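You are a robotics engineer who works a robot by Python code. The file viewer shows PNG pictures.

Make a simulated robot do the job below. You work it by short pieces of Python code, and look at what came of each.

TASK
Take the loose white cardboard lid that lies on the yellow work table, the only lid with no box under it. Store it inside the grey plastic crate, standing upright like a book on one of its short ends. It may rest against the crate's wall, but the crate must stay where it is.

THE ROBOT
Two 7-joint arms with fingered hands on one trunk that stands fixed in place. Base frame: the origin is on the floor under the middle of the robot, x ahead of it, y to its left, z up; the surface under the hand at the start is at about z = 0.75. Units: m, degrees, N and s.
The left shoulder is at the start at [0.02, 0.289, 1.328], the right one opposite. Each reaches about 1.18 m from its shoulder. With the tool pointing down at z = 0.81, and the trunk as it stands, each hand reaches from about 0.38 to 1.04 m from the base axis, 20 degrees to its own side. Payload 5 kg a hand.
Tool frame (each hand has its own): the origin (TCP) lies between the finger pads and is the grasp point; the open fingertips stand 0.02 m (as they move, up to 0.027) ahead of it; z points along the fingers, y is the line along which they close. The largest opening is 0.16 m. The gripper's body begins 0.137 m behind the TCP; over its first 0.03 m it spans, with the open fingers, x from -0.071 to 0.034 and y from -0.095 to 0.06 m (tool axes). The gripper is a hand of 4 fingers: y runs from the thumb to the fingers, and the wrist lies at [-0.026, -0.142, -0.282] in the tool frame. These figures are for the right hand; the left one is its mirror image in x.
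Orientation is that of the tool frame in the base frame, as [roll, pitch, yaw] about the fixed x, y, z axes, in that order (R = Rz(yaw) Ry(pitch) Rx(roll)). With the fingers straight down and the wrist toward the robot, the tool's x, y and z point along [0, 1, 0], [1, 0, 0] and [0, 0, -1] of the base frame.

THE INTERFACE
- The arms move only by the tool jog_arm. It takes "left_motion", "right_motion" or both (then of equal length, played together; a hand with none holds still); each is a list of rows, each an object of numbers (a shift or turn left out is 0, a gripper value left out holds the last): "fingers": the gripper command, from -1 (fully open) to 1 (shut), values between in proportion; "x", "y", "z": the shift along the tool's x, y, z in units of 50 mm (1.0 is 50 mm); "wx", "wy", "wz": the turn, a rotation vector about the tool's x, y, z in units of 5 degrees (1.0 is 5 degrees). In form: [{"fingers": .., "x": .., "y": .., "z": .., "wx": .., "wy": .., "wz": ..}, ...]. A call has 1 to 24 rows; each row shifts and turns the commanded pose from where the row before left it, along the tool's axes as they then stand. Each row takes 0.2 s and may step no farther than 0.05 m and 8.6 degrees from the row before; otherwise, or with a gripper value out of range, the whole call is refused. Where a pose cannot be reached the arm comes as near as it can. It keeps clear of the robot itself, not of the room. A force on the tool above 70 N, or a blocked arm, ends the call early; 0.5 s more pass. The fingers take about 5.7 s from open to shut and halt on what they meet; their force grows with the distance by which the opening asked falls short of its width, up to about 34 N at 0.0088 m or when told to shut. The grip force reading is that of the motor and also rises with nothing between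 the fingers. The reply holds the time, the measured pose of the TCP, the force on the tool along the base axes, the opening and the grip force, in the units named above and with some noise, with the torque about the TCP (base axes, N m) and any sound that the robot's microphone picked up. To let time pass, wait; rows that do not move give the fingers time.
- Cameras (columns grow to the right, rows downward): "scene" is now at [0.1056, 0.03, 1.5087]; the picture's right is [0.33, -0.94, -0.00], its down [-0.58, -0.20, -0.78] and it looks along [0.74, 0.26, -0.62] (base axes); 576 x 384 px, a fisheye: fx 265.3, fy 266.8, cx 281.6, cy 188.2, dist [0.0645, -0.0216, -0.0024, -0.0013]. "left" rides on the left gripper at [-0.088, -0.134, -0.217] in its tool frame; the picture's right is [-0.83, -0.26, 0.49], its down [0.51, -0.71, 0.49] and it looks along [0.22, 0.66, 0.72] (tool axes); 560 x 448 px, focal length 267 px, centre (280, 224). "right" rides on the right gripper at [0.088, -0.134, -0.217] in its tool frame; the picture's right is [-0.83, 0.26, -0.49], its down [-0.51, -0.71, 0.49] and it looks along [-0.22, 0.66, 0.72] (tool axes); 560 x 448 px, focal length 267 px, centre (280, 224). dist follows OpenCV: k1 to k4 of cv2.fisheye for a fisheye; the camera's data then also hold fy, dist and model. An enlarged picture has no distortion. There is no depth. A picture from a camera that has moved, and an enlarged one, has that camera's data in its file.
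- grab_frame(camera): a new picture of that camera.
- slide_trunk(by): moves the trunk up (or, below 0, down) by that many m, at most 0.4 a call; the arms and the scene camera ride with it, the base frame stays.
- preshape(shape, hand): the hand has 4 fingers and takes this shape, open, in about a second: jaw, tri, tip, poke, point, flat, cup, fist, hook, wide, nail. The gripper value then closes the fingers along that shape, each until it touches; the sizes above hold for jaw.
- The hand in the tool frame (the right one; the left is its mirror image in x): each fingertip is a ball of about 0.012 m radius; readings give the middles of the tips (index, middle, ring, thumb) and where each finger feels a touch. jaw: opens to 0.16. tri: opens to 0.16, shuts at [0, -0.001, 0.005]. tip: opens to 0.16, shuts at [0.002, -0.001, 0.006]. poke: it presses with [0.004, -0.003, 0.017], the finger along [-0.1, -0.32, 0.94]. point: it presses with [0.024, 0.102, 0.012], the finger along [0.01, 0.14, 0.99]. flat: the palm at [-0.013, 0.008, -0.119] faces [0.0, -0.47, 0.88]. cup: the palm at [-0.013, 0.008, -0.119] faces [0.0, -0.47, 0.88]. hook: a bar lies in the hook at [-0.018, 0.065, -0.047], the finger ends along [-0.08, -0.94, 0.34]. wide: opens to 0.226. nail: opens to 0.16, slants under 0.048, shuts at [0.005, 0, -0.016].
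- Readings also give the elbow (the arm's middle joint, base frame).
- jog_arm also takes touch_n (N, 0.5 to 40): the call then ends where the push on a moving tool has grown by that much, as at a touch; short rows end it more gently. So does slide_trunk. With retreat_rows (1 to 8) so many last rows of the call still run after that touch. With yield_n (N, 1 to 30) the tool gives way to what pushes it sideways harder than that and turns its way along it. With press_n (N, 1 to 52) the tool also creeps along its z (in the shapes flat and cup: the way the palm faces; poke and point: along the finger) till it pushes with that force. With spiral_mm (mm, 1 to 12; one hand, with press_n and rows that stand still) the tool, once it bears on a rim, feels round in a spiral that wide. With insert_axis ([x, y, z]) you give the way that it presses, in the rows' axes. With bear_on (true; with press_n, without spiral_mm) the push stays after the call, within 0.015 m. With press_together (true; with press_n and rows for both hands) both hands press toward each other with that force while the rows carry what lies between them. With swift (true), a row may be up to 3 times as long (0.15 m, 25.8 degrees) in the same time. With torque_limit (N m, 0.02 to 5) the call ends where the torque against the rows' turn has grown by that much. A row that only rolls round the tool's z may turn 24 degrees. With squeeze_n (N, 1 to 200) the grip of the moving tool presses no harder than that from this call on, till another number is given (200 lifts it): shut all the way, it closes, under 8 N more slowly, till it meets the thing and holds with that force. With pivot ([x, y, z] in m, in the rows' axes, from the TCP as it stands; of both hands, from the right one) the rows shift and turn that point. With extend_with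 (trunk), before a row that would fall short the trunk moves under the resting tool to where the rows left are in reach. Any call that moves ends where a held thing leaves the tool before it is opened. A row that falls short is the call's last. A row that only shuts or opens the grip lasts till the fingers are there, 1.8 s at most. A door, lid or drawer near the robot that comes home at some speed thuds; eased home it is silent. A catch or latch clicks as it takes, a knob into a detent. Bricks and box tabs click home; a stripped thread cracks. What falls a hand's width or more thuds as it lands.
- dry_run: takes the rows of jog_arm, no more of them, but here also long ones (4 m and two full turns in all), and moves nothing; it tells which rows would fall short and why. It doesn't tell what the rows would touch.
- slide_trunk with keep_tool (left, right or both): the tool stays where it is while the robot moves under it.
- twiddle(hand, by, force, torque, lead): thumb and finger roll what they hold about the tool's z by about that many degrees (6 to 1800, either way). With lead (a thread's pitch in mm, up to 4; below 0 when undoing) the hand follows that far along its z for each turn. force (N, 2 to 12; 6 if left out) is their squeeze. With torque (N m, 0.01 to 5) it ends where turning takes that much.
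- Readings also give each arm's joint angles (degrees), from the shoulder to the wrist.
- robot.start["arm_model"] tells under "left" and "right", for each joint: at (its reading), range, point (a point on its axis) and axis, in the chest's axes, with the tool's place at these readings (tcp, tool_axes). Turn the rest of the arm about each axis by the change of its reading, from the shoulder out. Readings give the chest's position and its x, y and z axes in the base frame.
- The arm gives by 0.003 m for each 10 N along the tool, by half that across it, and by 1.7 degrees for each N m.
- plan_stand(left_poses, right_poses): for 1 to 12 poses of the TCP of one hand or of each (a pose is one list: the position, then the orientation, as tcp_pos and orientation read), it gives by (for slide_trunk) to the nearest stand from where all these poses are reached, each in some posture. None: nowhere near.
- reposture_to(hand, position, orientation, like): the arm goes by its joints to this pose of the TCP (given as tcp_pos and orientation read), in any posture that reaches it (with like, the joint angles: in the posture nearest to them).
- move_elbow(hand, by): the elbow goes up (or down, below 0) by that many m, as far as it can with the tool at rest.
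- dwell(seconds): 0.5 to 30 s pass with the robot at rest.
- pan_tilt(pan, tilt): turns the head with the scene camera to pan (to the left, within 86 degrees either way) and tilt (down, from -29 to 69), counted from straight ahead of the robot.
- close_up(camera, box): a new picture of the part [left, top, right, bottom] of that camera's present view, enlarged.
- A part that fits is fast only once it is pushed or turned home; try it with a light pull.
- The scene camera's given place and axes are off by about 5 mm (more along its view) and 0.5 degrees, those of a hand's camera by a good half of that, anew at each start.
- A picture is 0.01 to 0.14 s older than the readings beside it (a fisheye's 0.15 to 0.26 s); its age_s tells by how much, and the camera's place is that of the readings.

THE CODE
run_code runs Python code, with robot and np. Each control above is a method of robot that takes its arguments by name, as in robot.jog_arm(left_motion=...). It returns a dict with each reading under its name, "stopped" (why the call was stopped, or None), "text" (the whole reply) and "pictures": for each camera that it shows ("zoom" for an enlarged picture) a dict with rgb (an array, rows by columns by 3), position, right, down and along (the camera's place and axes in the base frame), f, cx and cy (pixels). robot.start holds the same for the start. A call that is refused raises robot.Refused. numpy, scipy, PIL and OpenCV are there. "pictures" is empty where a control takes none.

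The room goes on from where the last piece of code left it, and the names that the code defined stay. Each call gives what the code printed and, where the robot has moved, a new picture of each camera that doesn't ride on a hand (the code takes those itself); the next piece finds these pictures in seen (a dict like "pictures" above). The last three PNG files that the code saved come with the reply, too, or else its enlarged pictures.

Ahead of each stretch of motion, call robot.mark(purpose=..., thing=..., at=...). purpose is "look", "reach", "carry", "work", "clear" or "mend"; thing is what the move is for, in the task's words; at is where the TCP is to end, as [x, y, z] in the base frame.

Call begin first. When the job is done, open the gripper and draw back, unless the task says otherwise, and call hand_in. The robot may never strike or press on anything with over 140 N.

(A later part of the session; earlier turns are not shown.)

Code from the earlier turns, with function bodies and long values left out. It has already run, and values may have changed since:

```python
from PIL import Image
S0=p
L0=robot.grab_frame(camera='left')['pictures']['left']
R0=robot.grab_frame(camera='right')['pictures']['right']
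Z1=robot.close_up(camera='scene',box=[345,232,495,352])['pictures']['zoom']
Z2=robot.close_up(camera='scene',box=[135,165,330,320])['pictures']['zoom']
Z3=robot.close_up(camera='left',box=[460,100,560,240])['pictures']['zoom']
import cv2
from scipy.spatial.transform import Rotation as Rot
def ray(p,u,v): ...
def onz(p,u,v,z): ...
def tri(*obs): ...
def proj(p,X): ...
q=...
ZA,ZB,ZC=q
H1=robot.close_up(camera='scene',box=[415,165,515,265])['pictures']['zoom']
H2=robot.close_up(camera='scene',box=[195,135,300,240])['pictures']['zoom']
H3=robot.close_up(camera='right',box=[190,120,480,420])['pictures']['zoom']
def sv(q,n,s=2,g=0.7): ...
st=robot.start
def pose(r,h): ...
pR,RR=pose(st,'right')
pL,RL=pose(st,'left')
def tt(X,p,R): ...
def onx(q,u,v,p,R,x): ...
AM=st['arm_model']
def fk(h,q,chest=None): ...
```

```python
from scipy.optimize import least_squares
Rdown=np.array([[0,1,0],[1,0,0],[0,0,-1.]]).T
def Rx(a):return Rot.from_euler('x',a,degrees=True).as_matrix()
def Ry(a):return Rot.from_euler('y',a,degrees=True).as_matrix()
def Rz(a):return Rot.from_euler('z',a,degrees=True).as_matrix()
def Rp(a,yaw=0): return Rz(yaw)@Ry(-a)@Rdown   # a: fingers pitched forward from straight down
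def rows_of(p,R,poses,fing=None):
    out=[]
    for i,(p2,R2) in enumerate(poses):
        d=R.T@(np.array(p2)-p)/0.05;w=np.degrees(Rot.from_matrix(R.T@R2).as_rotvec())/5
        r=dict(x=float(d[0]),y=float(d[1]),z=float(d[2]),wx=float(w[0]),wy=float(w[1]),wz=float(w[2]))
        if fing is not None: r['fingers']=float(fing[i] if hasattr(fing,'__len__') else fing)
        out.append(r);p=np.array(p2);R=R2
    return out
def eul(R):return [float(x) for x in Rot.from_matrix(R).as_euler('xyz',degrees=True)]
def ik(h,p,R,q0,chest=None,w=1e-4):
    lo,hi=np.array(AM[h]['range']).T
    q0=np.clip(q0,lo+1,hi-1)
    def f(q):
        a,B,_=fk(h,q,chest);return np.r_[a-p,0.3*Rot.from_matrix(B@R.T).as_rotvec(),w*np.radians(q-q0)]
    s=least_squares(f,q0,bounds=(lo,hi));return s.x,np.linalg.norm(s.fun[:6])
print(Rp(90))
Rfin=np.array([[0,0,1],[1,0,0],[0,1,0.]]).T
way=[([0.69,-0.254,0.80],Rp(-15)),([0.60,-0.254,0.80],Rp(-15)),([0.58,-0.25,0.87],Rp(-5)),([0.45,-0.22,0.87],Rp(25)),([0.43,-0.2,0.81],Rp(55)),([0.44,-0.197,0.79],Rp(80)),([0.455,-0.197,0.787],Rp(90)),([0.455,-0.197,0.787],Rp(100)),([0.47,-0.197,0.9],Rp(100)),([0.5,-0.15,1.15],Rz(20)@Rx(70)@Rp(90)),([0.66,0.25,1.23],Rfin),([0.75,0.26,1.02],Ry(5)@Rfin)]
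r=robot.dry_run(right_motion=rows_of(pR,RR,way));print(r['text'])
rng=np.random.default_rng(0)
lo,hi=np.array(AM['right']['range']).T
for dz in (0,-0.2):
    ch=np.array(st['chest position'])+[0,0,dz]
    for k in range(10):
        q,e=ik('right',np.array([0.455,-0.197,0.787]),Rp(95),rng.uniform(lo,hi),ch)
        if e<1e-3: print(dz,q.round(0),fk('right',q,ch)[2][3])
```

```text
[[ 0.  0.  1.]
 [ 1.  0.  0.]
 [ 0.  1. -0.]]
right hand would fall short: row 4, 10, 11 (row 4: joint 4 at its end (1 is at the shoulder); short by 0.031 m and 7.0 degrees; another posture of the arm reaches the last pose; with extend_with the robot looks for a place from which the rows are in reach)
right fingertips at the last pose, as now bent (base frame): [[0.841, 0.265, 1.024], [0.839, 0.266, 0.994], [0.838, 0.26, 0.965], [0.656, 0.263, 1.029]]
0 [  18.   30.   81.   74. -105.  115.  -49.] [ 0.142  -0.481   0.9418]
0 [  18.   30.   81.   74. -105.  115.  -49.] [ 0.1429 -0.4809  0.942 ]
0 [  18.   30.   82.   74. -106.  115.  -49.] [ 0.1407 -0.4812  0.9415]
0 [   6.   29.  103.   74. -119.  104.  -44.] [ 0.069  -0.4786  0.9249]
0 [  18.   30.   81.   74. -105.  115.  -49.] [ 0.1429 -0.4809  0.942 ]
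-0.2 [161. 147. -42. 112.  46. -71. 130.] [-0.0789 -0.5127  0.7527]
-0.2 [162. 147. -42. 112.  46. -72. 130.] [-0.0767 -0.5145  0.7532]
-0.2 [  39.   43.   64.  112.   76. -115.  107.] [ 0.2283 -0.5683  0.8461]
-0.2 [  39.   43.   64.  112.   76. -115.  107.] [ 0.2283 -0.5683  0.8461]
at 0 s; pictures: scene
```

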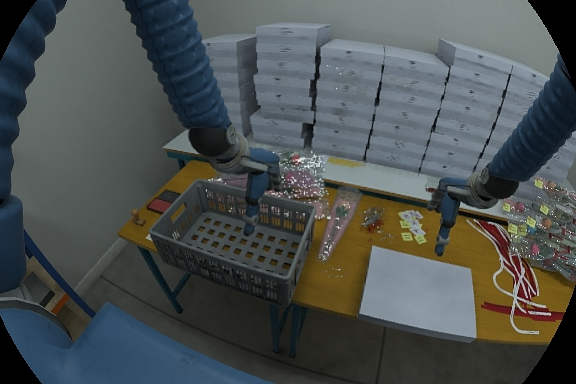

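```python
print(r.keys())
robot.mark(purpose='look',thing='white cardboard lid',at=[float(x) for x in pR])
cur=robot.pan_tilt(pan=-20,tilt=50)
print(cur['text'])
S1=robot.grab_frame(camera='scene')['pictures']['scene']
sv(S1,'s1',3)
```

```text
dict_keys(['stopped', 'text', 'right hand would fall short', 'right fingertips at the last pose, as now bent (base frame)', 'pictures'])
time: 1.5
left_tcp_pos: [0.61, 0.2621, 1.0086]
left_orientation: [-179.9, 0.0, 89.9]
left_wrist_force: [0.0, 0.4, 0.9]
left_ft_torque: [0.01, -0.06, 0.02]
left_width: 0.1597
left_gripper_force: 0.1
left_shape: jaw
left_fingertips: [[-0.0116, 0.0913, 0.0047], [0.0189, 0.0927, 0.0059], [0.0479, 0.0929, -0.0008], [-0.0004, -0.0925, 0.0025]]
left_joint angles: [145.8, 2.5, 1.5, 128.3, 6.6, 19.9, -8.0]
left_elbow: [0.3019, 0.3081, 1.6765]
right_tcp_pos: [0.7336, -0.2463, 0.9627]
right_orientation: [-179.9, -0.1, 90.0]
right_wrist_force: [0.4, 0.1, -1.2]
right_ft_torque: [-0.02, 0.0, 0.0]
right_width: 0.1596
right_gripper_force: 0.0
right_shape: jaw
right_fingertips: [[0.0115, 0.0913, 0.0051], [-0.0191, 0.0918, 0.0067], [-0.0484, 0.0928, -0.0001], [-0.0002, -0.0919, 0.0029]]
right_joint angles: [132.9, -2.5, 0.1, 107.0, -0.7, 11.4, 3.1]
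right_elbow: [0.3715, -0.2699, 1.6071]
trunk travel left (down, up): [-0.33, 0.36]
chest position: [0.0106, 0.001, 1.3272]
chest axes: [[1.0, 0.0, -0.0076], [0.0, 1.0, -0.0002], [0.0076, 0.0002, 1.0]]
head pan, tilt: [-20.1, 49.9]
at 1 s; pictures: scene, s1.png
```

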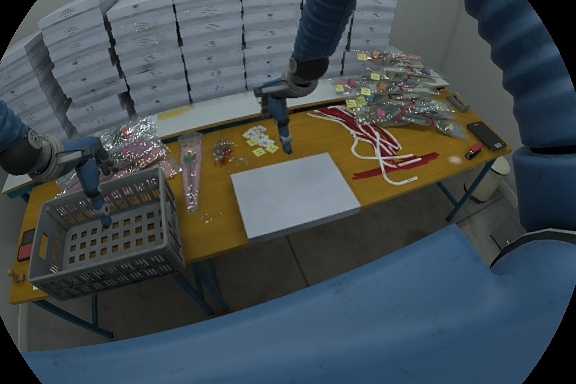

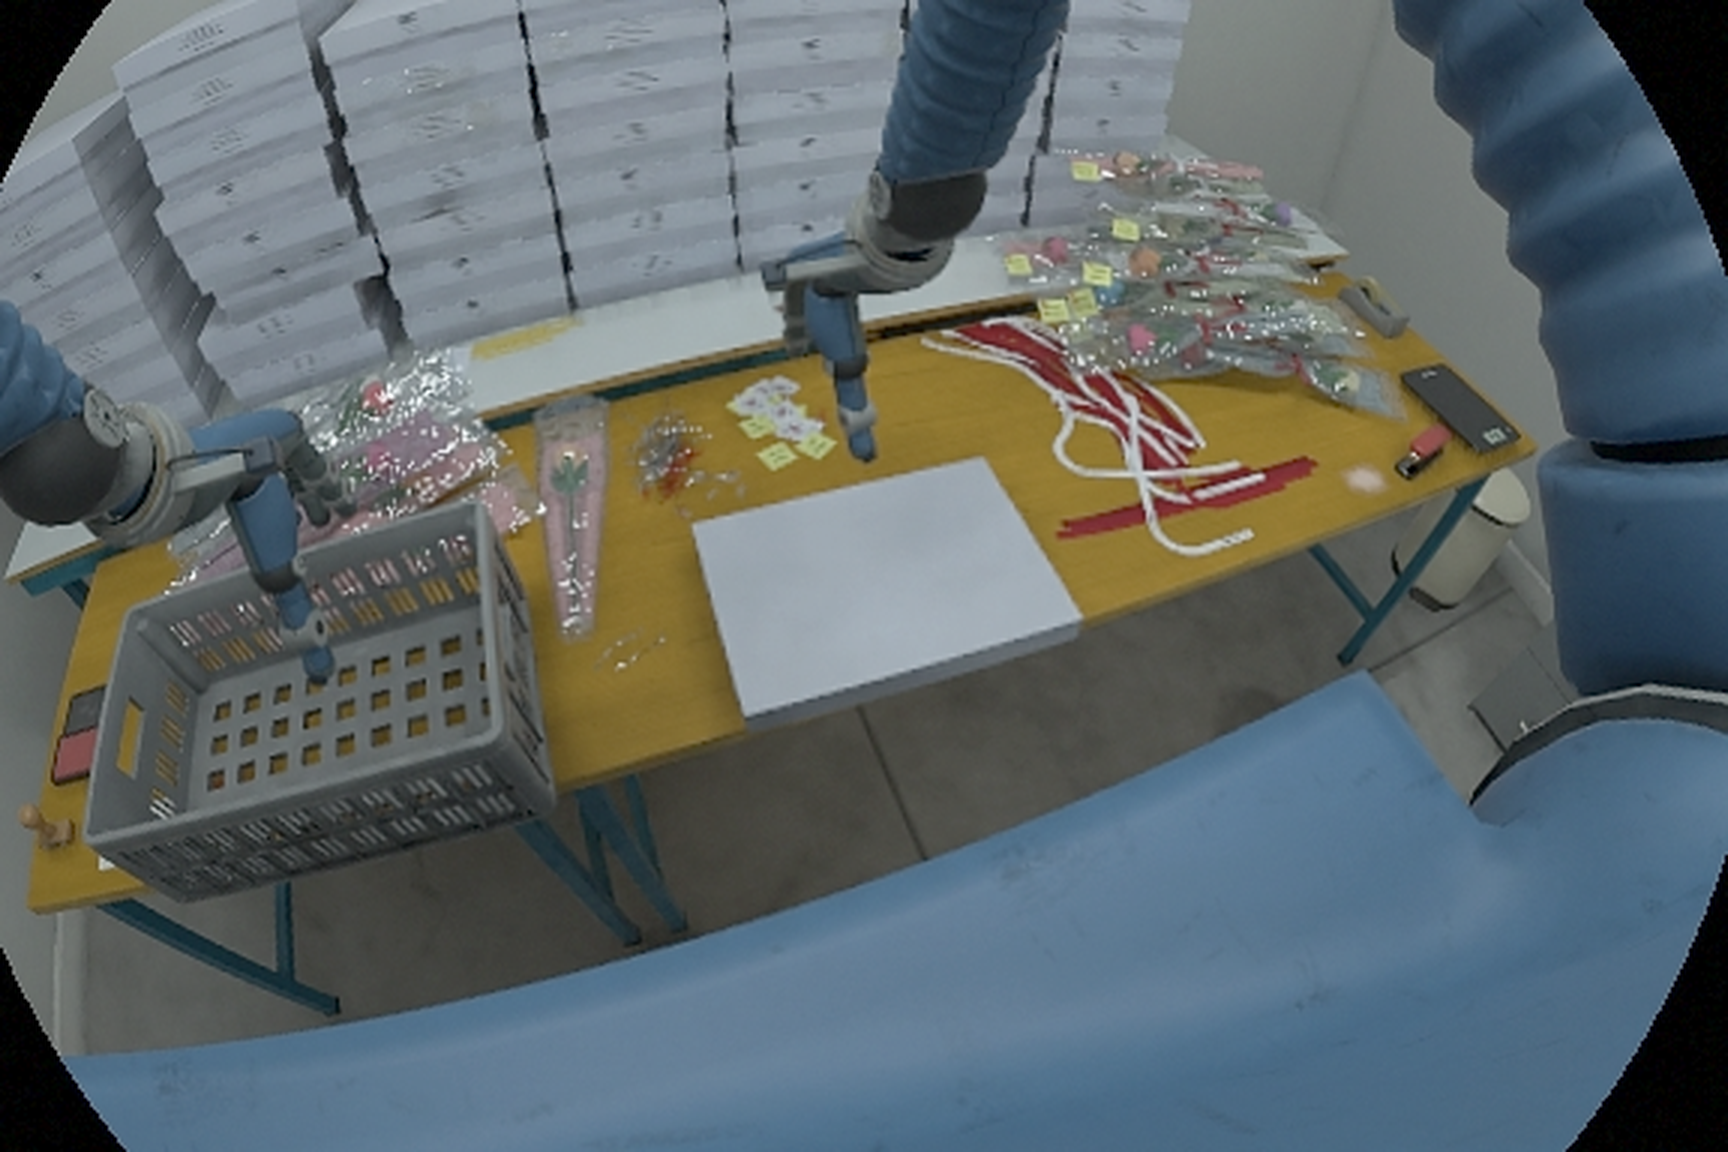

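```python
Y1=robot.close_up(camera='scene',box=[215,115,375,255])['pictures']['zoom']
Y2=robot.close_up(camera='scene',box=[110,150,230,285])['pictures']['zoom']
Y3=robot.close_up(camera='right',box=[100,180,360,390])['pictures']['zoom']
sv(Y1,'y1');sv(Y2,'y2');sv(Y3,'y3')
print({k:v for k,v in Y1.items() if k!='rgb'})
```

```text
{'position': array([ 0.0959, -0.0269,  1.4909]), 'right': array([-0.3432, -0.9393,  0.0028]), 'down': array([-0.7238,  0.2625, -0.6382]), 'along': array([ 0.5987, -0.221 , -0.7699]), 'f': 909.3, 'cx': 237.2, 'cy': 299.8, 'age_s': 0.216}
at 1 s; pictures: y1.png, y2.png, y3.png
```

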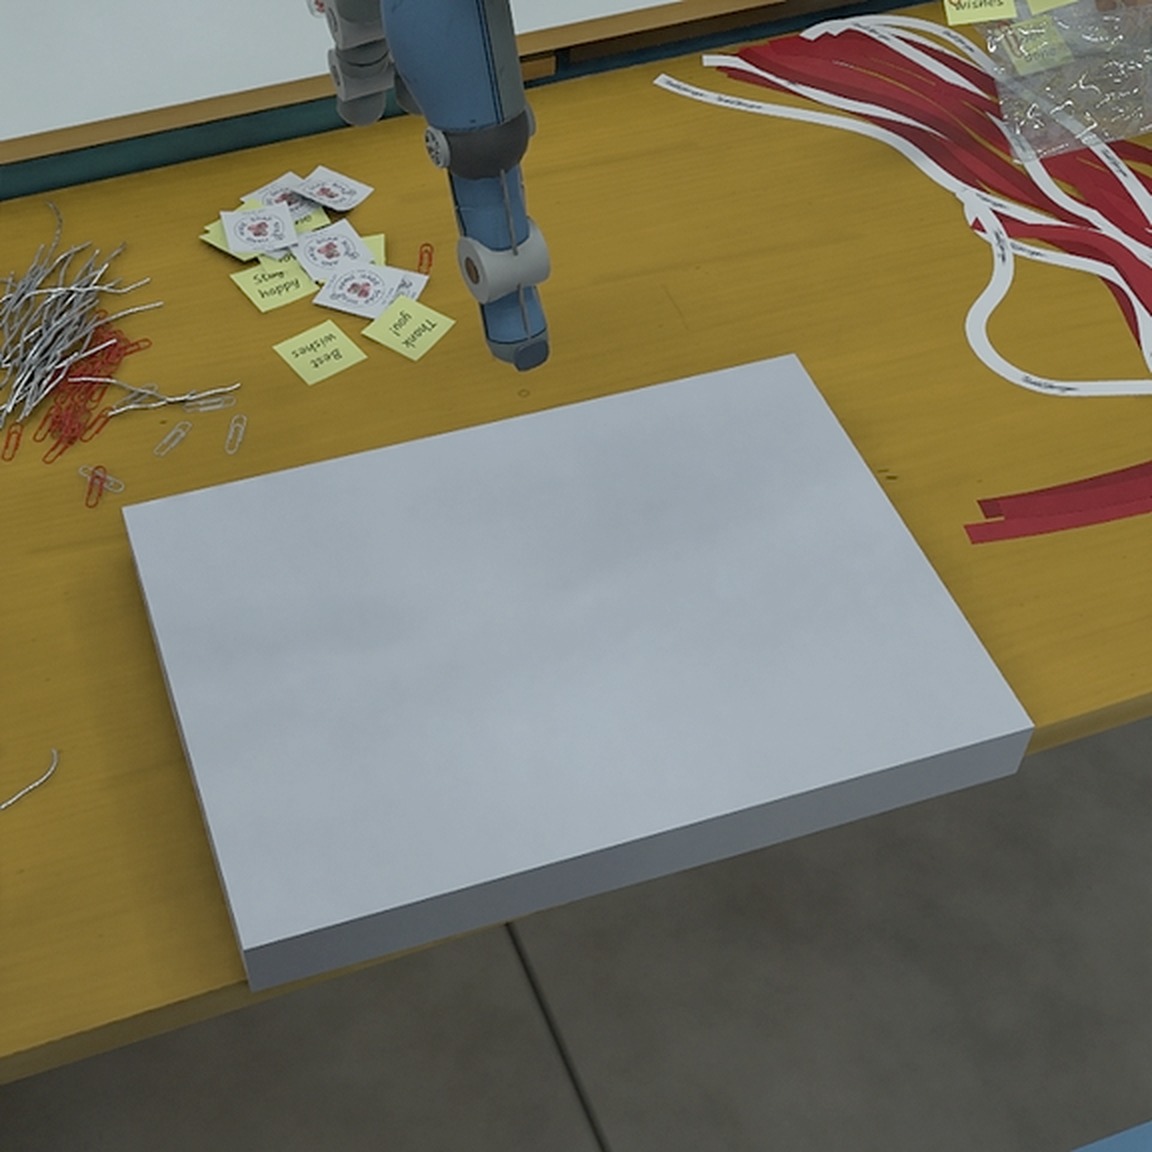

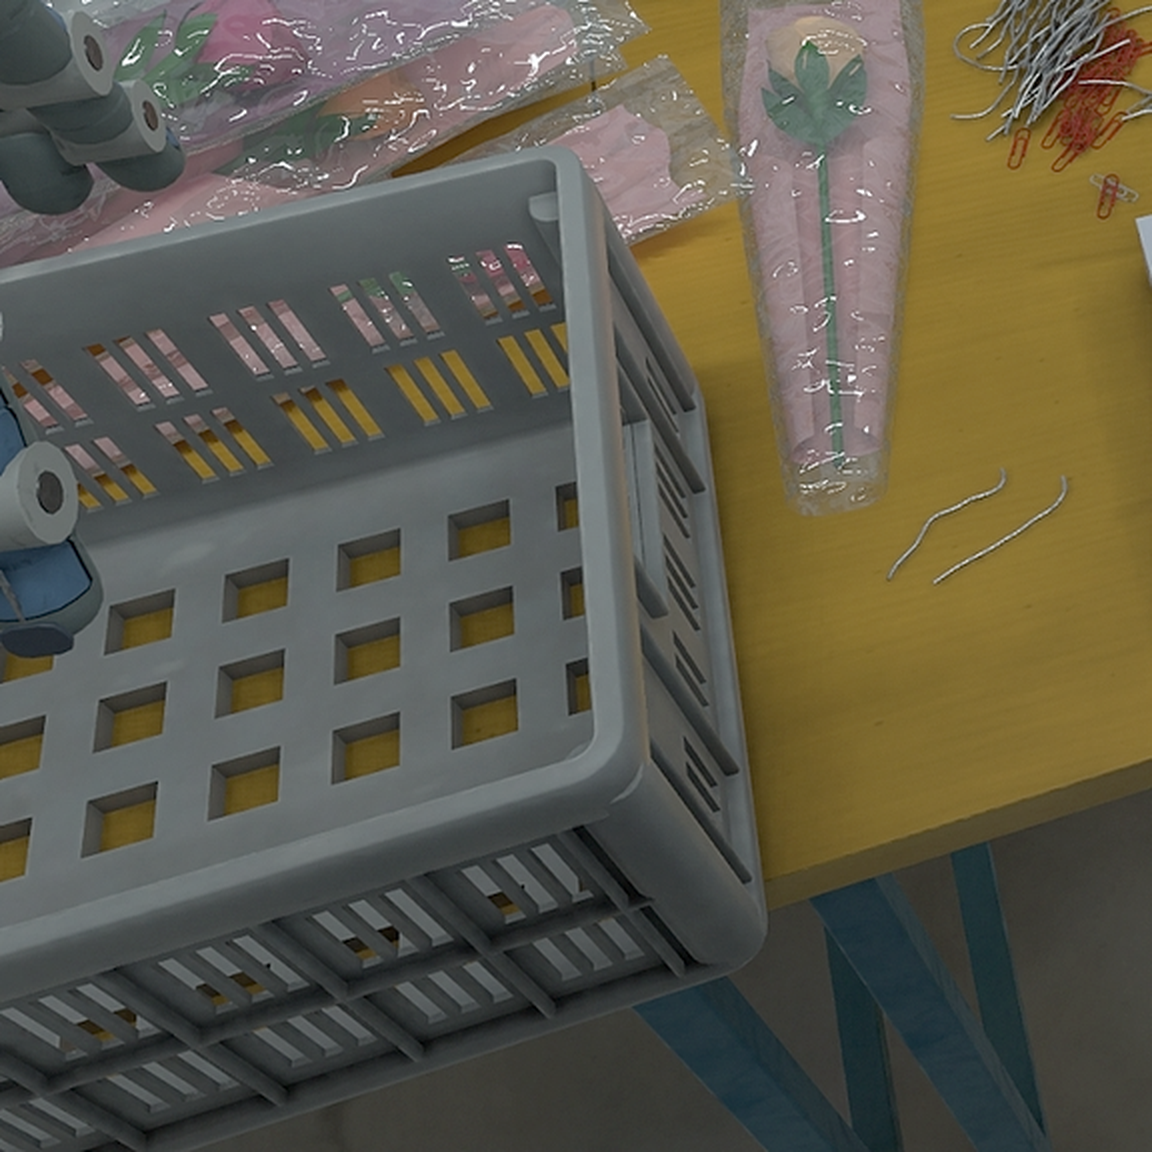

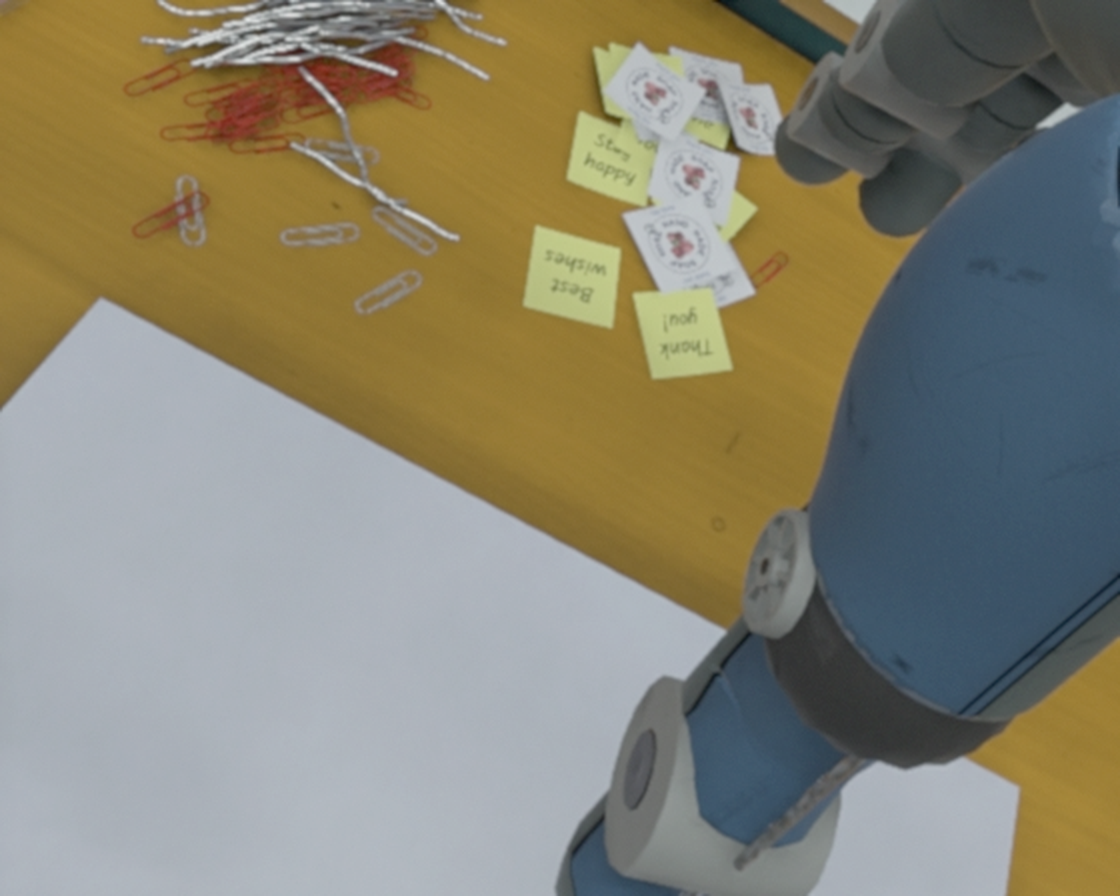

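```python
def corr(p,e):
    B=np.array([p['right'],p['down'],p['along']]).T
    B2=B@Rot.from_rotvec(np.radians(e[3:])).as_matrix()
    q=dict(p);q['position']=np.array(p['position'])+B@e[:3];q['right'],q['down'],q['along']=B2.T
    return q
# observations: (cam, pic, u, v, point name)
O=[('s',Z1,71,99,'FLt'),('s',Z1,383.5,185,'FRt'),('s',Z1,459,425,'NRt'),('s',Z1,47.5,277,'NLt'),
('s',ZA,342/2,493/2,'NLt'),('s',ZA,298/2,598/2,'NLb'),('s',ZB,532/2,566/2,'NRt'),('s',ZB,436/2,617/2,'NRb'),
('s',Y1,122/2,507/2,'FLt'),('s',Y1,794/2,353/2,'FRt'),('s',Y1,1034/2,726/2,'NRt'),('s',Y1,243/2,950/2,'NLt'),('s',Y1,251/2,992/2,'NLb'),('s',Y1,1017/2,771/2,'NRb'),
('l',Z3,337,168,'FLt'),('l',Z3,333,214,'FLb'),('r',Y3,101/2,297/2,'FLt'),('r',Y3,1019/2,787/2,'FRt'),
('s',Y1,309/2,385/2,'n1'),('r',Y3,524/2,306/2,'n1'),('l',L0,991/2,195/2,'n1'),('s',Z1,155,89,'n1'),
('s',Y1,368/2,355/2,'n2'),('r',Y3,612/2,327/2,'n2'),('l',L0,1036/2,205/2,'n2'),
('s',Y1,414/2,361/2,'n3'),('r',Y3,653/2,379/2,'n3'),('l',L0,1109/2,161/2,'n3'),('s',H1,50/2,743/2,'n3'),
('s',Y1,240/2,385/2,'w0'),('r',Y3,458/2,238/2,'w0'),('l',Z3,343,35,'w0'),
('s',Y2,889/2,579/2,'w1'),('l',L0,923/2,541/2,'w1'),('s',ZC,1023/2,350/2,'w1'),
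('s',Y2,934/2,582/2,'w2'),('l',L0,955/2,539/2,'w2'),('s',ZC,1105/2,414/2,'w2'),
('s',H1,211/2,714/2,'Rip'),('r',H3,303/2,717/2,'Rip'),('s',Y1,472/2,270/2,'Rip'),('r',Y3,639/2,769/2,'Rip'),
('s',H1,232/2,576/2,'Rmc'),('r',H3,394/2,577/2,'Rmc'),('s',Y1,434/2,148/2,'Rmc'),('r',Y3,766/2,567/2,'Rmc'),
('s',H2,680/2,926/2,'Lip'),('l',L0,626/2,714/2,'Lip'),('s',Y2,49/2,492/2,'Lip'),
('s',H2,738/2,720/2,'Lmc'),('l',L0,563/2,617/2,'Lmc'),
('s',Y2,516/2,677/2,'h1'),('l',L0,745/2,627/2,'h1'),('s',ZC,295/2,119/2,'h1'),
('s',Y2,508/2,500/2,'h2'),('l',L0,695/2,532/2,'h2')]
free=['n1','n2','n3','w0','w1','w2','h1','h2']
def unpack(x):
    E={'s':x[0:6],'l':x[6:12],'r':x[12:18]}
    cx,cy,yaw,L,W,H,zt=x[18:25];P={}
    for n,a,b in (('FL',1,1),('FR',1,-1),('NL',-1,1),('NR',-1,-1)):
        c=np.array([cx,cy,zt])+Rz(yaw)@[a*W/2,b*L/2,0];P[n+'b']=c;P[n+'t']=c+[0,0,H]
    for n,v in (('ip',x[25:28]),('mc',x[28:31])):
        P['R'+n]=pR+RR@v;P['L'+n]=pL+RL@(v*[-1,1,1])
    for i,n in enumerate(free):P[n]=x[31+3*i:34+3*i]
    return E,P
def res(x):
    E,P=unpack(x);r=[]
    for c,p,u,v,n in O: r+=list((proj(corr(p,E[c]),P[n])[0]-[u,v])/max(0.7,p['f']*0.0012)/(2 if n[1:] in('ip','mc') else 1))
    r+=list(E['s']/[.004,.004,.007,.4,.4,.4])+list(E['l']/[.0025,.0025,.004,.25,.25,.25])+list(E['r']/[.0025,.0025,.004,.25,.25,.25])
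    r+=[(x[24]-.75)/.004]+[(P[n][2]-x[24]-.001)/.001 for n in('n1','n2','n3','w1','w2')]
    return np.array(r)
x0=np.r_[np.zeros(18),.62,-.27,-1.7,.385,.27,.038,.75,.018,-.085,-.03,.028,-.069,-.083,np.concatenate([onz(*[o for o in O if o[4]==n][0][1:4],.75) for n in free])]
s=least_squares(res,x0,x_scale='jac');E,P=unpack(s.x)
sd=np.sqrt(np.diag(np.linalg.inv(s.jac.T@s.jac)))
print(E,s.x[18:31],sd[18:31],np.abs(s.fun).max(),np.sqrt((s.fun**2).mean()));print(P)
cs=lambda p:corr(p,E['s']);cl=lambda p:corr(p,E['l']);cr=lambda p:corr(p,E['r'])
zt=s.x[24]
print('edge',onz(cs(Y1),0,1057/2,zt),onz(cs(Y1),1150/2,692/2,zt),onz(cs(ZA),300/2,556/2,zt),onz(cs(ZB),540/2,570/2,zt))
for z in (0.91,0.915,0.92):
    print(z,[onz(cs(Y2),u/2,v/2,z)[:2] for u,v in ((0,280),(520,160),(557,190),(594,720),(560,763),(0,925))],[onz(cl(L0),u/2,v/2,z)[:2] for u,v in ((703,372),(1000,800),(272,628),(800,878))])
```

```text
{'s': array([ 0.0042, -0.0008,  0.0033,  0.1848, -0.2338,  0.0256]), 'l': array([-0.0077,  0.0064,  0.0017,  1.0823,  0.3251,  0.5086]), 'r': array([ 0.0049,  0.001 , -0.0028,  0.309 ,  0.1904,  0.3388])} [ 0.622  -0.2651 -1.742   0.38    0.2691  0.0406  0.7529  0.0166 -0.0856 -0.0367  0.0277 -0.0715 -0.0903] [0.0023 0.0013 0.0925 0.0015 0.0011 0.0007 0.0028 0.0012 0.0022 0.0029 0.0014 0.0025 0.0033] 18.058093911501732 2.9337329967782884
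{'FLb': array([ 0.7623, -0.0793,  0.7529]), 'FLt': array([ 0.7623, -0.0793,  0.7935]), 'FRb': array([ 0.7507, -0.4592,  0.7529]), 'FRt': array([ 0.7507, -0.4592,  0.7935]), 'NLb': array([ 0.4933, -0.0711,  0.7529]), 'NLt': array([ 0.4933, -0.0711,  0.7935]), 'NRb': array([ 0.4817, -0.451 ,  0.7529]), 'NRt': array([ 0.4817, -0.451 ,  0.7935]), 'Rip': array([ 0.6478, -0.2296,  0.9992]), 'Lip': array([0.5242, 0.2458, 1.045 ]), 'Rmc': array([ 0.662 , -0.2186,  1.0528]), 'Lmc': array([0.5383, 0.2347, 1.0986]), 'n1': array([ 0.8671, -0.2036,  0.75  ]), 'n2': array([ 0.8768, -0.2417,  0.7461]), 'n3': array([ 0.8549, -0.2704,  0.7573]), 'w0': array([ 0.8639, -0.1667,  0.7645]), 'w1': array([0.6256, 0.0706, 0.7538]), 'w2': array([0.6168, 0.0521, 0.7538]), 'h1': array([0.6236, 0.224 , 0.7631]), 'h2': array([0.7173, 0.2228, 0.7675])}
edge [0.501  0.042  0.7529] [ 0.5006 -0.541   0.7529] [ 0.502  -0.07    0.7529] [ 0.5022 -0.4796  0.7529]
0.91 [array([0.7731, 0.359 ]), array([0.7725, 0.1634]), array([0.7492, 0.1497]), array([0.4913, 0.1489]), array([0.4788, 0.1602]), array([0.4806, 0.3251])] [array([0.7567, 0.1459]), array([0.4716, 0.1532]), array([0.7679, 0.6038]), array([0.4711, 0.2419])]
0.915 [array([0.7672, 0.3556]), array([0.7667, 0.1617]), array([0.7435, 0.1481]), array([0.4879, 0.1473]), array([0.4755, 0.1586]), array([0.4773, 0.322 ])] [array([0.7522, 0.1465]), array([0.4716, 0.1537]), array([0.7632, 0.5971]), array([0.4712, 0.2409])]
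0.92 [array([0.7614, 0.3522]), array([0.7608, 0.16  ]), array([0.7379, 0.1465]), array([0.4845, 0.1458]), array([0.4722, 0.1569]), array([0.474 , 0.3189])] [array([0.7478, 0.1471]), array([0.4716, 0.1542]), array([0.7586, 0.5904]), array([0.4712, 0.24  ])]
at 1 s; pictures: none, as the robot has not moved
```

```python
s=least_squares(res,x0,x_scale='jac',loss='cauchy',f_scale=1.5)
rr=s.fun[:2*len(O)].reshape(-1,2)
for o,e in zip(O,rr):
    if np.abs(e).max()>2: print(o[0],o[2:],e)
O=[o for o,e in zip(O,rr) if np.abs(e).max()<4]
s=least_squares(res,s.x,x_scale='jac');E,P=unpack(s.x)
sd=np.sqrt(np.diag(np.linalg.pinv(s.jac.T@s.jac)))
print(E,s.x[18:31],sd[18:31],np.abs(s.fun).max(),np.sqrt((s.fun**2).mean()));print(P)
zt=s.x[24]
print('edge',onz(cs(Y1),0,1057/2,zt),onz(cs(Y1),1150/2,692/2,zt),onz(cs(ZA),300/2,556/2,zt),onz(cs(ZB),540/2,570/2,zt))
for z in (0.91,0.915,0.92):
    print(z,[onz(cs(Y2),u/2,v/2,z)[:2] for u,v in ((0,280),(520,160),(557,190),(594,720),(560,763),(0,925))],[onz(cl(L0),u/2,v/2,z)[:2] for u,v in ((703,372),(1000,800),(272,628),(800,878))])
```

```text
l (495.5, 97.5, 'n1') [32.0857  5.8064]
l (518.0, 102.5, 'n2') [ 22.7941 -22.8127]
{'s': array([0.0002, 0.0017, 0.0067, 0.1185, 0.0028, 0.0836]), 'l': array([-0.0033,  0.0024,  0.0004, -0.08  , -0.1374,  0.1039]), 'r': array([ 0.0022,  0.0008, -0.0003, -0.1729,  0.2468,  0.38  ])} [ 0.6205 -0.2639 -1.9211  0.3812  0.27    0.0376  0.7519  0.0174 -0.0858 -0.0324  0.0279 -0.0702 -0.0844] [0.0023 0.0013 0.0933 0.0015 0.0011 0.0007 0.0028 0.0012 0.0021 0.0029 0.0014 0.0025 0.0033] 1.5198698639867096 0.46841394378984247
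{'FLb': array([ 0.7618, -0.0779,  0.7519]), 'FLt': array([ 0.7618, -0.0779,  0.7895]), 'FRb': array([ 0.749 , -0.4589,  0.7519]), 'FRt': array([ 0.749 , -0.4589,  0.7895]), 'NLb': array([ 0.4919, -0.0689,  0.7519]), 'NLt': array([ 0.4919, -0.0689,  0.7895]), 'NRb': array([ 0.4791, -0.4499,  0.7519]), 'NRt': array([ 0.4791, -0.4499,  0.7895]), 'Rip': array([ 0.6475, -0.2289,  0.9949]), 'Lip': array([0.5239, 0.2451, 1.0408]), 'Rmc': array([ 0.6632, -0.2184,  1.0469]), 'Lmc': array([0.5396, 0.2345, 1.0927]), 'n1': array([ 0.8554, -0.2047,  0.7529]), 'n2': array([ 0.8671, -0.2439,  0.753 ]), 'n3': array([ 0.8542, -0.2696,  0.7528]), 'w0': array([ 0.8695, -0.167 ,  0.7518]), 'w1': array([0.6229, 0.0707, 0.7528]), 'w2': array([0.6143, 0.0523, 0.7528]), 'h1': array([0.6182, 0.2223, 0.7658]), 'h2': array([0.7147, 0.2227, 0.7644])}
edge [0.4991 0.0424 0.7519] [ 0.4973 -0.5381  0.7519] [ 0.4993 -0.0685  0.7519] [ 0.4984 -0.477   0.7519]
0.91 [array([0.7675, 0.355 ]), array([0.7667, 0.1617]), array([0.7436, 0.1482]), array([0.4887, 0.1484]), array([0.4764, 0.1597]), array([0.4785, 0.3229])] [array([0.7524, 0.1475]), array([0.4694, 0.149 ]), array([0.7573, 0.6054]), array([0.4673, 0.238 ])]
0.915 [array([0.7617, 0.3517]), array([0.7609, 0.16  ]), array([0.738 , 0.1466]), array([0.4853, 0.1469]), array([0.4731, 0.1581]), array([0.4752, 0.3198])] [array([0.748, 0.148]), array([0.4695, 0.1495]), array([0.7529, 0.5987]), array([0.4675, 0.237 ])]
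0.92 [array([0.7558, 0.3483]), array([0.7551, 0.1584]), array([0.7324, 0.1451]), array([0.4819, 0.1454]), array([0.4698, 0.1564]), array([0.4719, 0.3168])] [array([0.7436, 0.1484]), array([0.4696, 0.1499]), array([0.7484, 0.5919]), array([0.4676, 0.236 ])]
at 1 s; pictures: none, as the robot has not moved
```

```python
from scipy.interpolate import CubicSpline,PchipInterpolator
from scipy.spatial.transform import RotationSpline
q=np.array(st['right_joint angles']);q[3]=144;pp=fk('right',q)[2];print('min reach',np.linalg.norm(pp[5]-pp[1]))
FT=np.array([-0.019,0.092,0.006])
def byF(F,R):return (np.array(F)-R@FT,R)
def byT(T,R,w=0.16):return (np.array(T)-R@[0,-(w/2+0.013),0.003],R)
w_reach=[byF([0.783,-0.267,0.83],Rp(-15)),byF([0.781,-0.267,0.771],Rp(-15))]
w_pull=[byF([0.688,-0.267,0.771],Rp(-15))]
w_swing=[byF([0.696,-0.267,0.818],Rp(-12)),byT([0.48,-0.245,0.835],Rp(10)),byT([0.43,-0.235,0.823],Rp(35)),byT([0.372,-0.215,0.81],Rp(55),.15),byT([0.368,-0.2,0.76],Rp(70),.135),byT([0.385,-0.195,0.715],Rp(85),.12),(np.array([0.458,-0.195,0.785]),Rp(95))]
w_carry=[([0.465,-0.195,0.85],Rp(98)),([0.56,-0.18,0.97],Rz(10)@Rx(30)@Rp(95)),([0.66,-0.13,1.12],Rz(30)@Rx(70)@Rp(90)),([0.70,-0.04,1.22],Rz(55)@Rx(90)@Rp(90)),([0.70,0.12,1.23],Rz(80)@Rx(90)@Rp(90)),([0.70,0.26,1.22],Rfin),([0.755,0.26,1.025],Ry(5)@Rfin)]
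r=robot.dry_run(right_motion=rows_of(*pose(cur,'right'),w_reach+w_pull+w_swing+w_carry));print(r['text'])
r=robot.dry_run(left_motion=rows_of(*pose(cur,'left'),[([0.56,0.66,1.03],Rdown)]));print(r['text'])
print('left wall foot',onz(S0,100,277,0),onz(S0,120,243,0))
print('stack foot',tri((cr(R0),445/2,140/2),(cl(L0),652/2,143/2)),tri((cr(R0),445/2,140/2),(cs(S1),573/3,308/3)))
```

```text
min reach 0.33326416303695766
every row is in reach
right fingertips at the last pose, as now bent (base frame): [[0.845, 0.265, 1.028], [0.844, 0.266, 0.998], [0.842, 0.26, 0.969], [0.661, 0.263, 1.033]]
every row is in reach
left fingertips at the last pose, as now bent (base frame): [[0.648, 0.649, 1.027], [0.649, 0.679, 1.026], [0.65, 0.708, 1.032], [0.464, 0.659, 1.028]]
left wall foot [ 0.4831  1.5779 -0.    ] [0.8115 1.6603 0.    ]
stack foot (array([1.2882, 0.0076, 0.8077]), [0.0019, 0.0019]) (array([1.2923, 0.0085, 0.8078]), [0.0001, 0.0001])
at 1 s; pictures: scene
```

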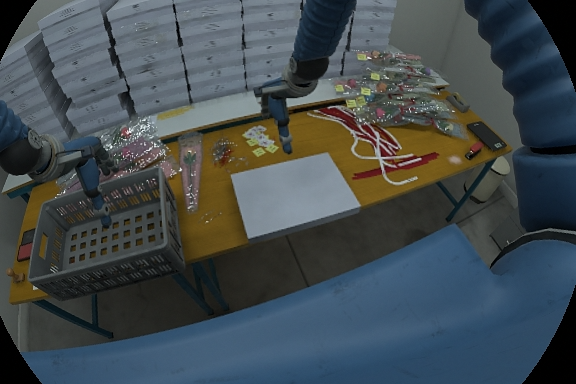

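```python
def path(p0,R0,way,v=0.04,w=7.0,ramp=2.0,n=None,f=None):
    ps=np.array([p0]+[np.array(a,float) for a,_ in way]);Rs=Rot.from_matrix([R0]+[b for _,b in way])
    d=np.maximum(np.linalg.norm(np.diff(ps,axis=0),axis=1)/v,np.degrees((Rs[:-1].inv()*Rs[1:]).magnitude())/w)
    t=np.r_[0,np.cumsum(d)];sp=PchipInterpolator(t,ps);sr=RotationSpline(t,Rs)
    tf=np.linspace(0,t[-1],600);pf=sp(tf);rf=sr(tf)
    u=np.r_[0,np.cumsum(np.maximum(np.linalg.norm(np.diff(pf,axis=0),axis=1)/v,np.degrees((rf[:-1].inv()*rf[1:]).magnitude())/w))]
    if n is None:n=int(np.ceil(u[-1]+ramp))
    k=np.arange(n)+.5;sp_=np.minimum(1,np.minimum(k,n-k)/max(ramp,1e-3));uu=np.cumsum(sp_)/sp_.sum()*u[-1]
    ts=np.interp(uu,u,tf)
    poses=[(sp(x),sr(x).as_matrix()) for x in ts]
    return (poses,np.interp(ts,t,f)) if f is not None else poses
def show(r,h='right'):
    print('t',r['time'],'stopped',r['stopped'])
    for k in ('tcp_pos','orientation','wrist_force','ft_torque','width','gripper_force','fingertips','joint angles','elbow'):print(' ',k,r[h+'_'+k])
    for k in r:
        if k not in st and k!='pictures':print(' ',k,r[k])
    print('  chest',r['chest position'])
def mark(pu,th,p):robot.mark(purpose=pu,thing=th,at=[round(float(x),4) for x in p])
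def go(h,poses,fing=None,**kw):
    global cur
    rows=rows_of(*pose(cur,h),poses,fing)
    for i in range(0,len(rows),24):
        cur=robot.jog_arm(**{h+'_motion':rows[i:i+24]},**kw)
        if cur['stopped']:break
    show(cur,h);return cur
def pic(c,n=None,s=2):
    q=robot.grab_frame(camera=c)['pictures'][c]
    if n:sv(q,n,s)
    return q
def zoom(c,X,half,n=None,s=2):
    q=pic(c);u,v=proj(q,X)[0];Hh,Ww=q['rgb'].shape[:2]
    z=robot.close_up(camera=c,box=[int(max(0,u-half)),int(max(0,v-half)),int(min(Ww,u+half)),int(min(Hh,v+half))])['pictures']['zoom']
    if n:sv(z,n,s)
    return z
LID='white cardboard lid'
pl=path(*pose(cur,'left'),[([0.56,0.66,1.03],Rdown)],v=0.045)
mark('clear','grey plastic crate',pl[-1][0]);go('left',pl)
pr=path(*pose(cur,'right'),w_reach,v=0.025,w=4,ramp=3)
mark('reach',LID,pr[-1][0]);go('right',pr)
R1=pic('right','r1');zz=zoom('scene',[0.66,-0.27,0.79],80,'s2');L1=pic('left','l1')
```

```text
t 5.0 stopped None
  tcp_pos [0.5567, 0.6586, 1.032]
  orientation [-179.9, 0.0, 89.9]
  wrist_force [0.4, -0.5, 0.7]
  ft_torque [0.03, 0.0, 0.01]
  width 0.1597
  gripper_force 0.0
  fingertips [[-0.0116, 0.0913, 0.0047], [0.0189, 0.0927, 0.0059], [0.0479, 0.0929, -0.0008], [-0.0004, -0.0925, 0.0025]]
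  joint angles [168.0, 47.5, -29.3, 110.0, -25.2, -6.7, -28.9]
  elbow [0.1085, 0.6306, 1.6008]
  left joints allow a turn about the tool's z of [170.0, -230.0]
  chest [0.0081, 0.0041, 1.327]
t 7.6 stopped None
  tcp_pos [0.6947, -0.2476, 0.8018]
  orientation [-164.8, 0.1, 90.1]
  wrist_force [0.5, -1.1, 0.8]
  ft_torque [-0.04, -0.01, -0.02]
  width 0.1597
  gripper_force 0.0
  fingertips [[0.0115, 0.0913, 0.0051], [-0.0191, 0.0918, 0.0067], [-0.0484, 0.0928, -0.0001], [-0.0002, -0.0919, 0.0029]]
  joint angles [115.2, -1.5, 0.1, 93.9, -1.2, 0.9, 2.6]
  elbow [0.4392, -0.2797, 1.4874]
  right joints allow a turn about the tool's z of [20.0, -100.0]
  chest [0.0086, 0.0043, 1.327]
at 8 s; pictures: scene, r1.png, s2.png, l1.png
```

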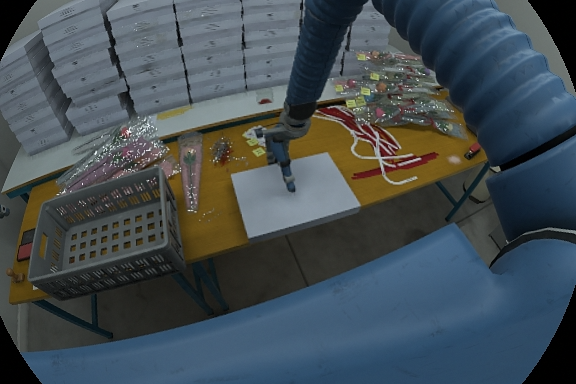

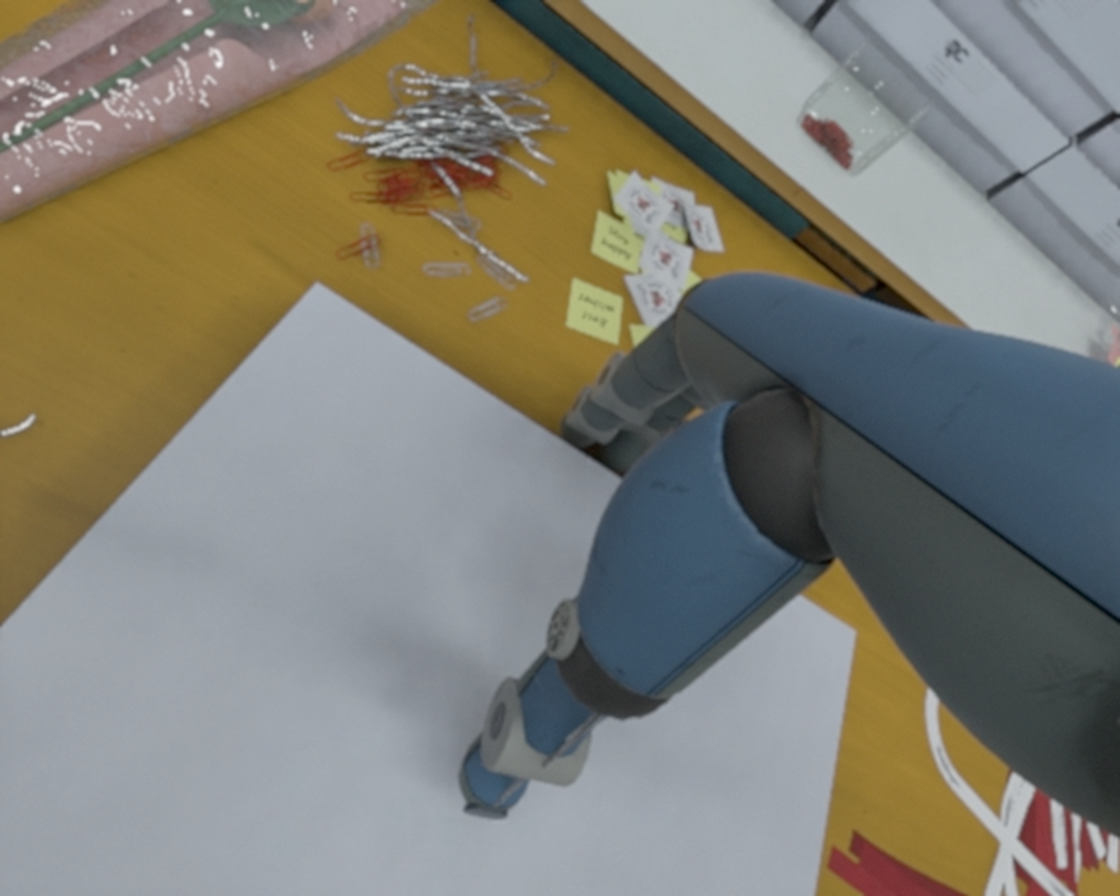

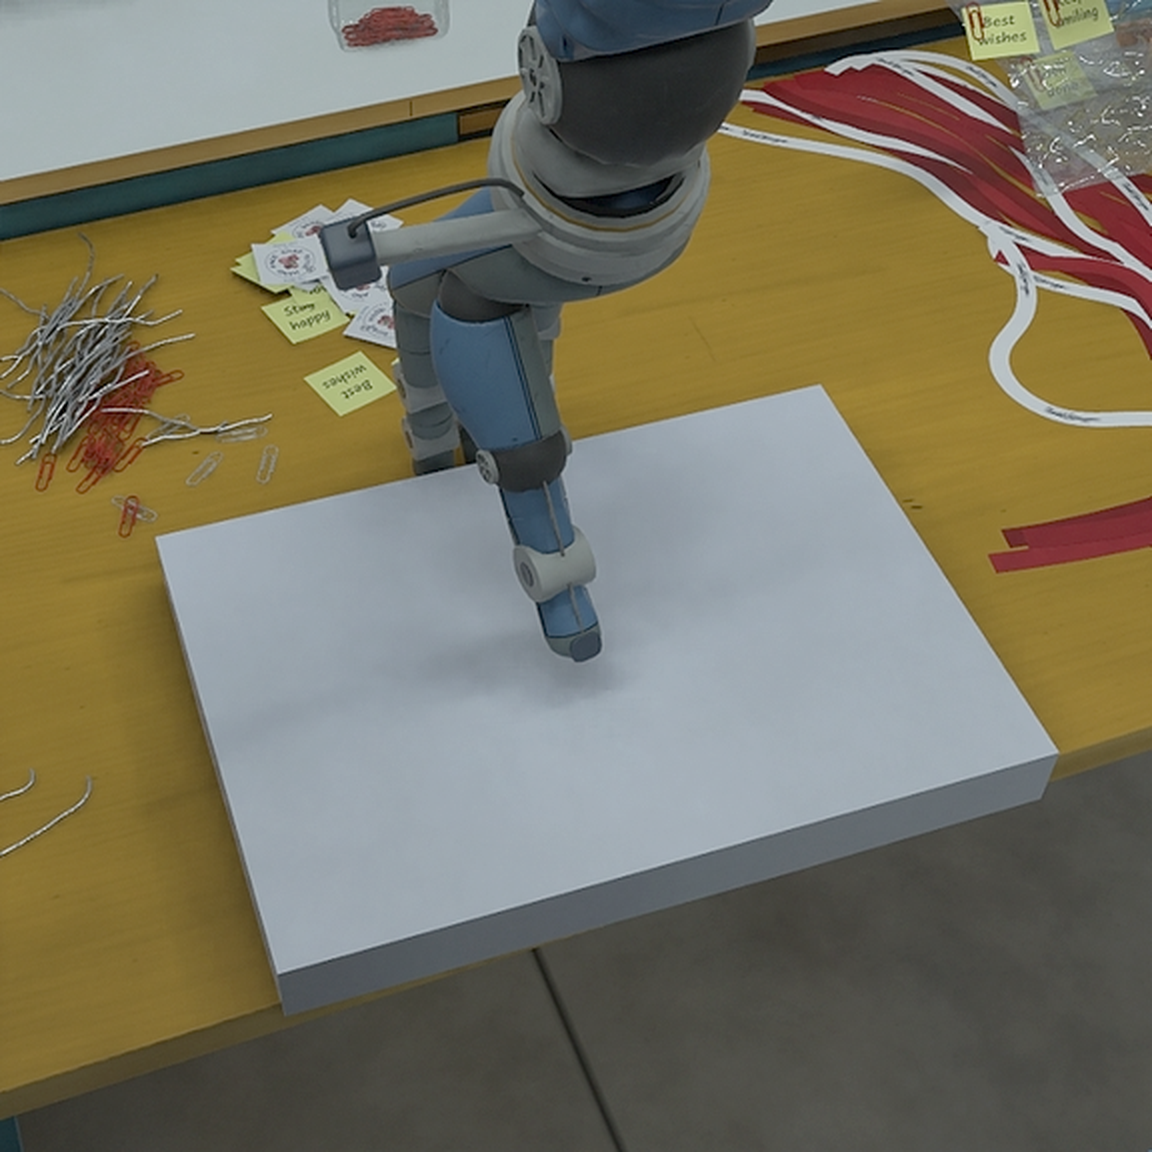

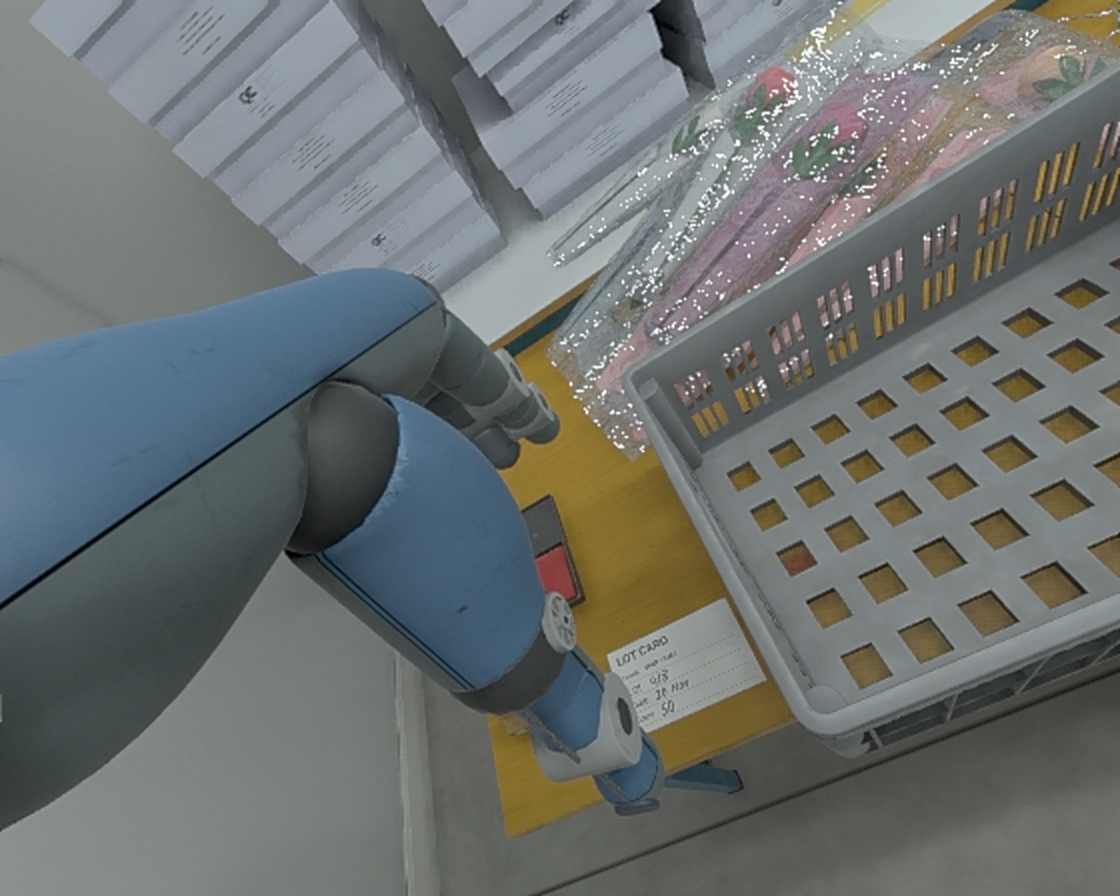

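```python
print(onz(cr(R1),318/2,282/2,.7895),onz(cr(R1),856/2,632/2,.7895))
pr=path(*pose(cur,'right'),[byF([0.689,-0.267,0.771],Rp(-15))],v=0.011,ramp=3)
mark('work',LID,pr[-1][0]);go('right',pr)
R2=pic('right','r2');Y4=zoom('scene',[0.54,-0.27,0.79],85,'s3')
```

```text
[ 0.7639 -0.0777  0.7895] [ 0.7502 -0.4584  0.7895]
t 11.1 stopped None
  tcp_pos [0.5992, -0.2469, 0.8017]
  orientation [-165.5, -0.2, 90.1]
  wrist_force [-0.2, -1.0, -0.1]
  ft_torque [0.03, 0.0, 0.0]
  width 0.1597
  gripper_force 0.1
  fingertips [[0.0117, 0.0916, 0.005], [-0.0191, 0.0918, 0.0067], [-0.0484, 0.0928, -0.0001], [-0.0002, -0.0919, 0.0029]]
  joint angles [119.1, -1.5, 0.3, 110.3, -1.1, 13.9, 2.7]
  elbow [0.4277, -0.2763, 1.5134]
  right joints allow a turn about the tool's z of [20.0, -200.0]
  chest [0.008, 0.0042, 1.327]
at 11 s; pictures: scene, r2.png, s3.png
```

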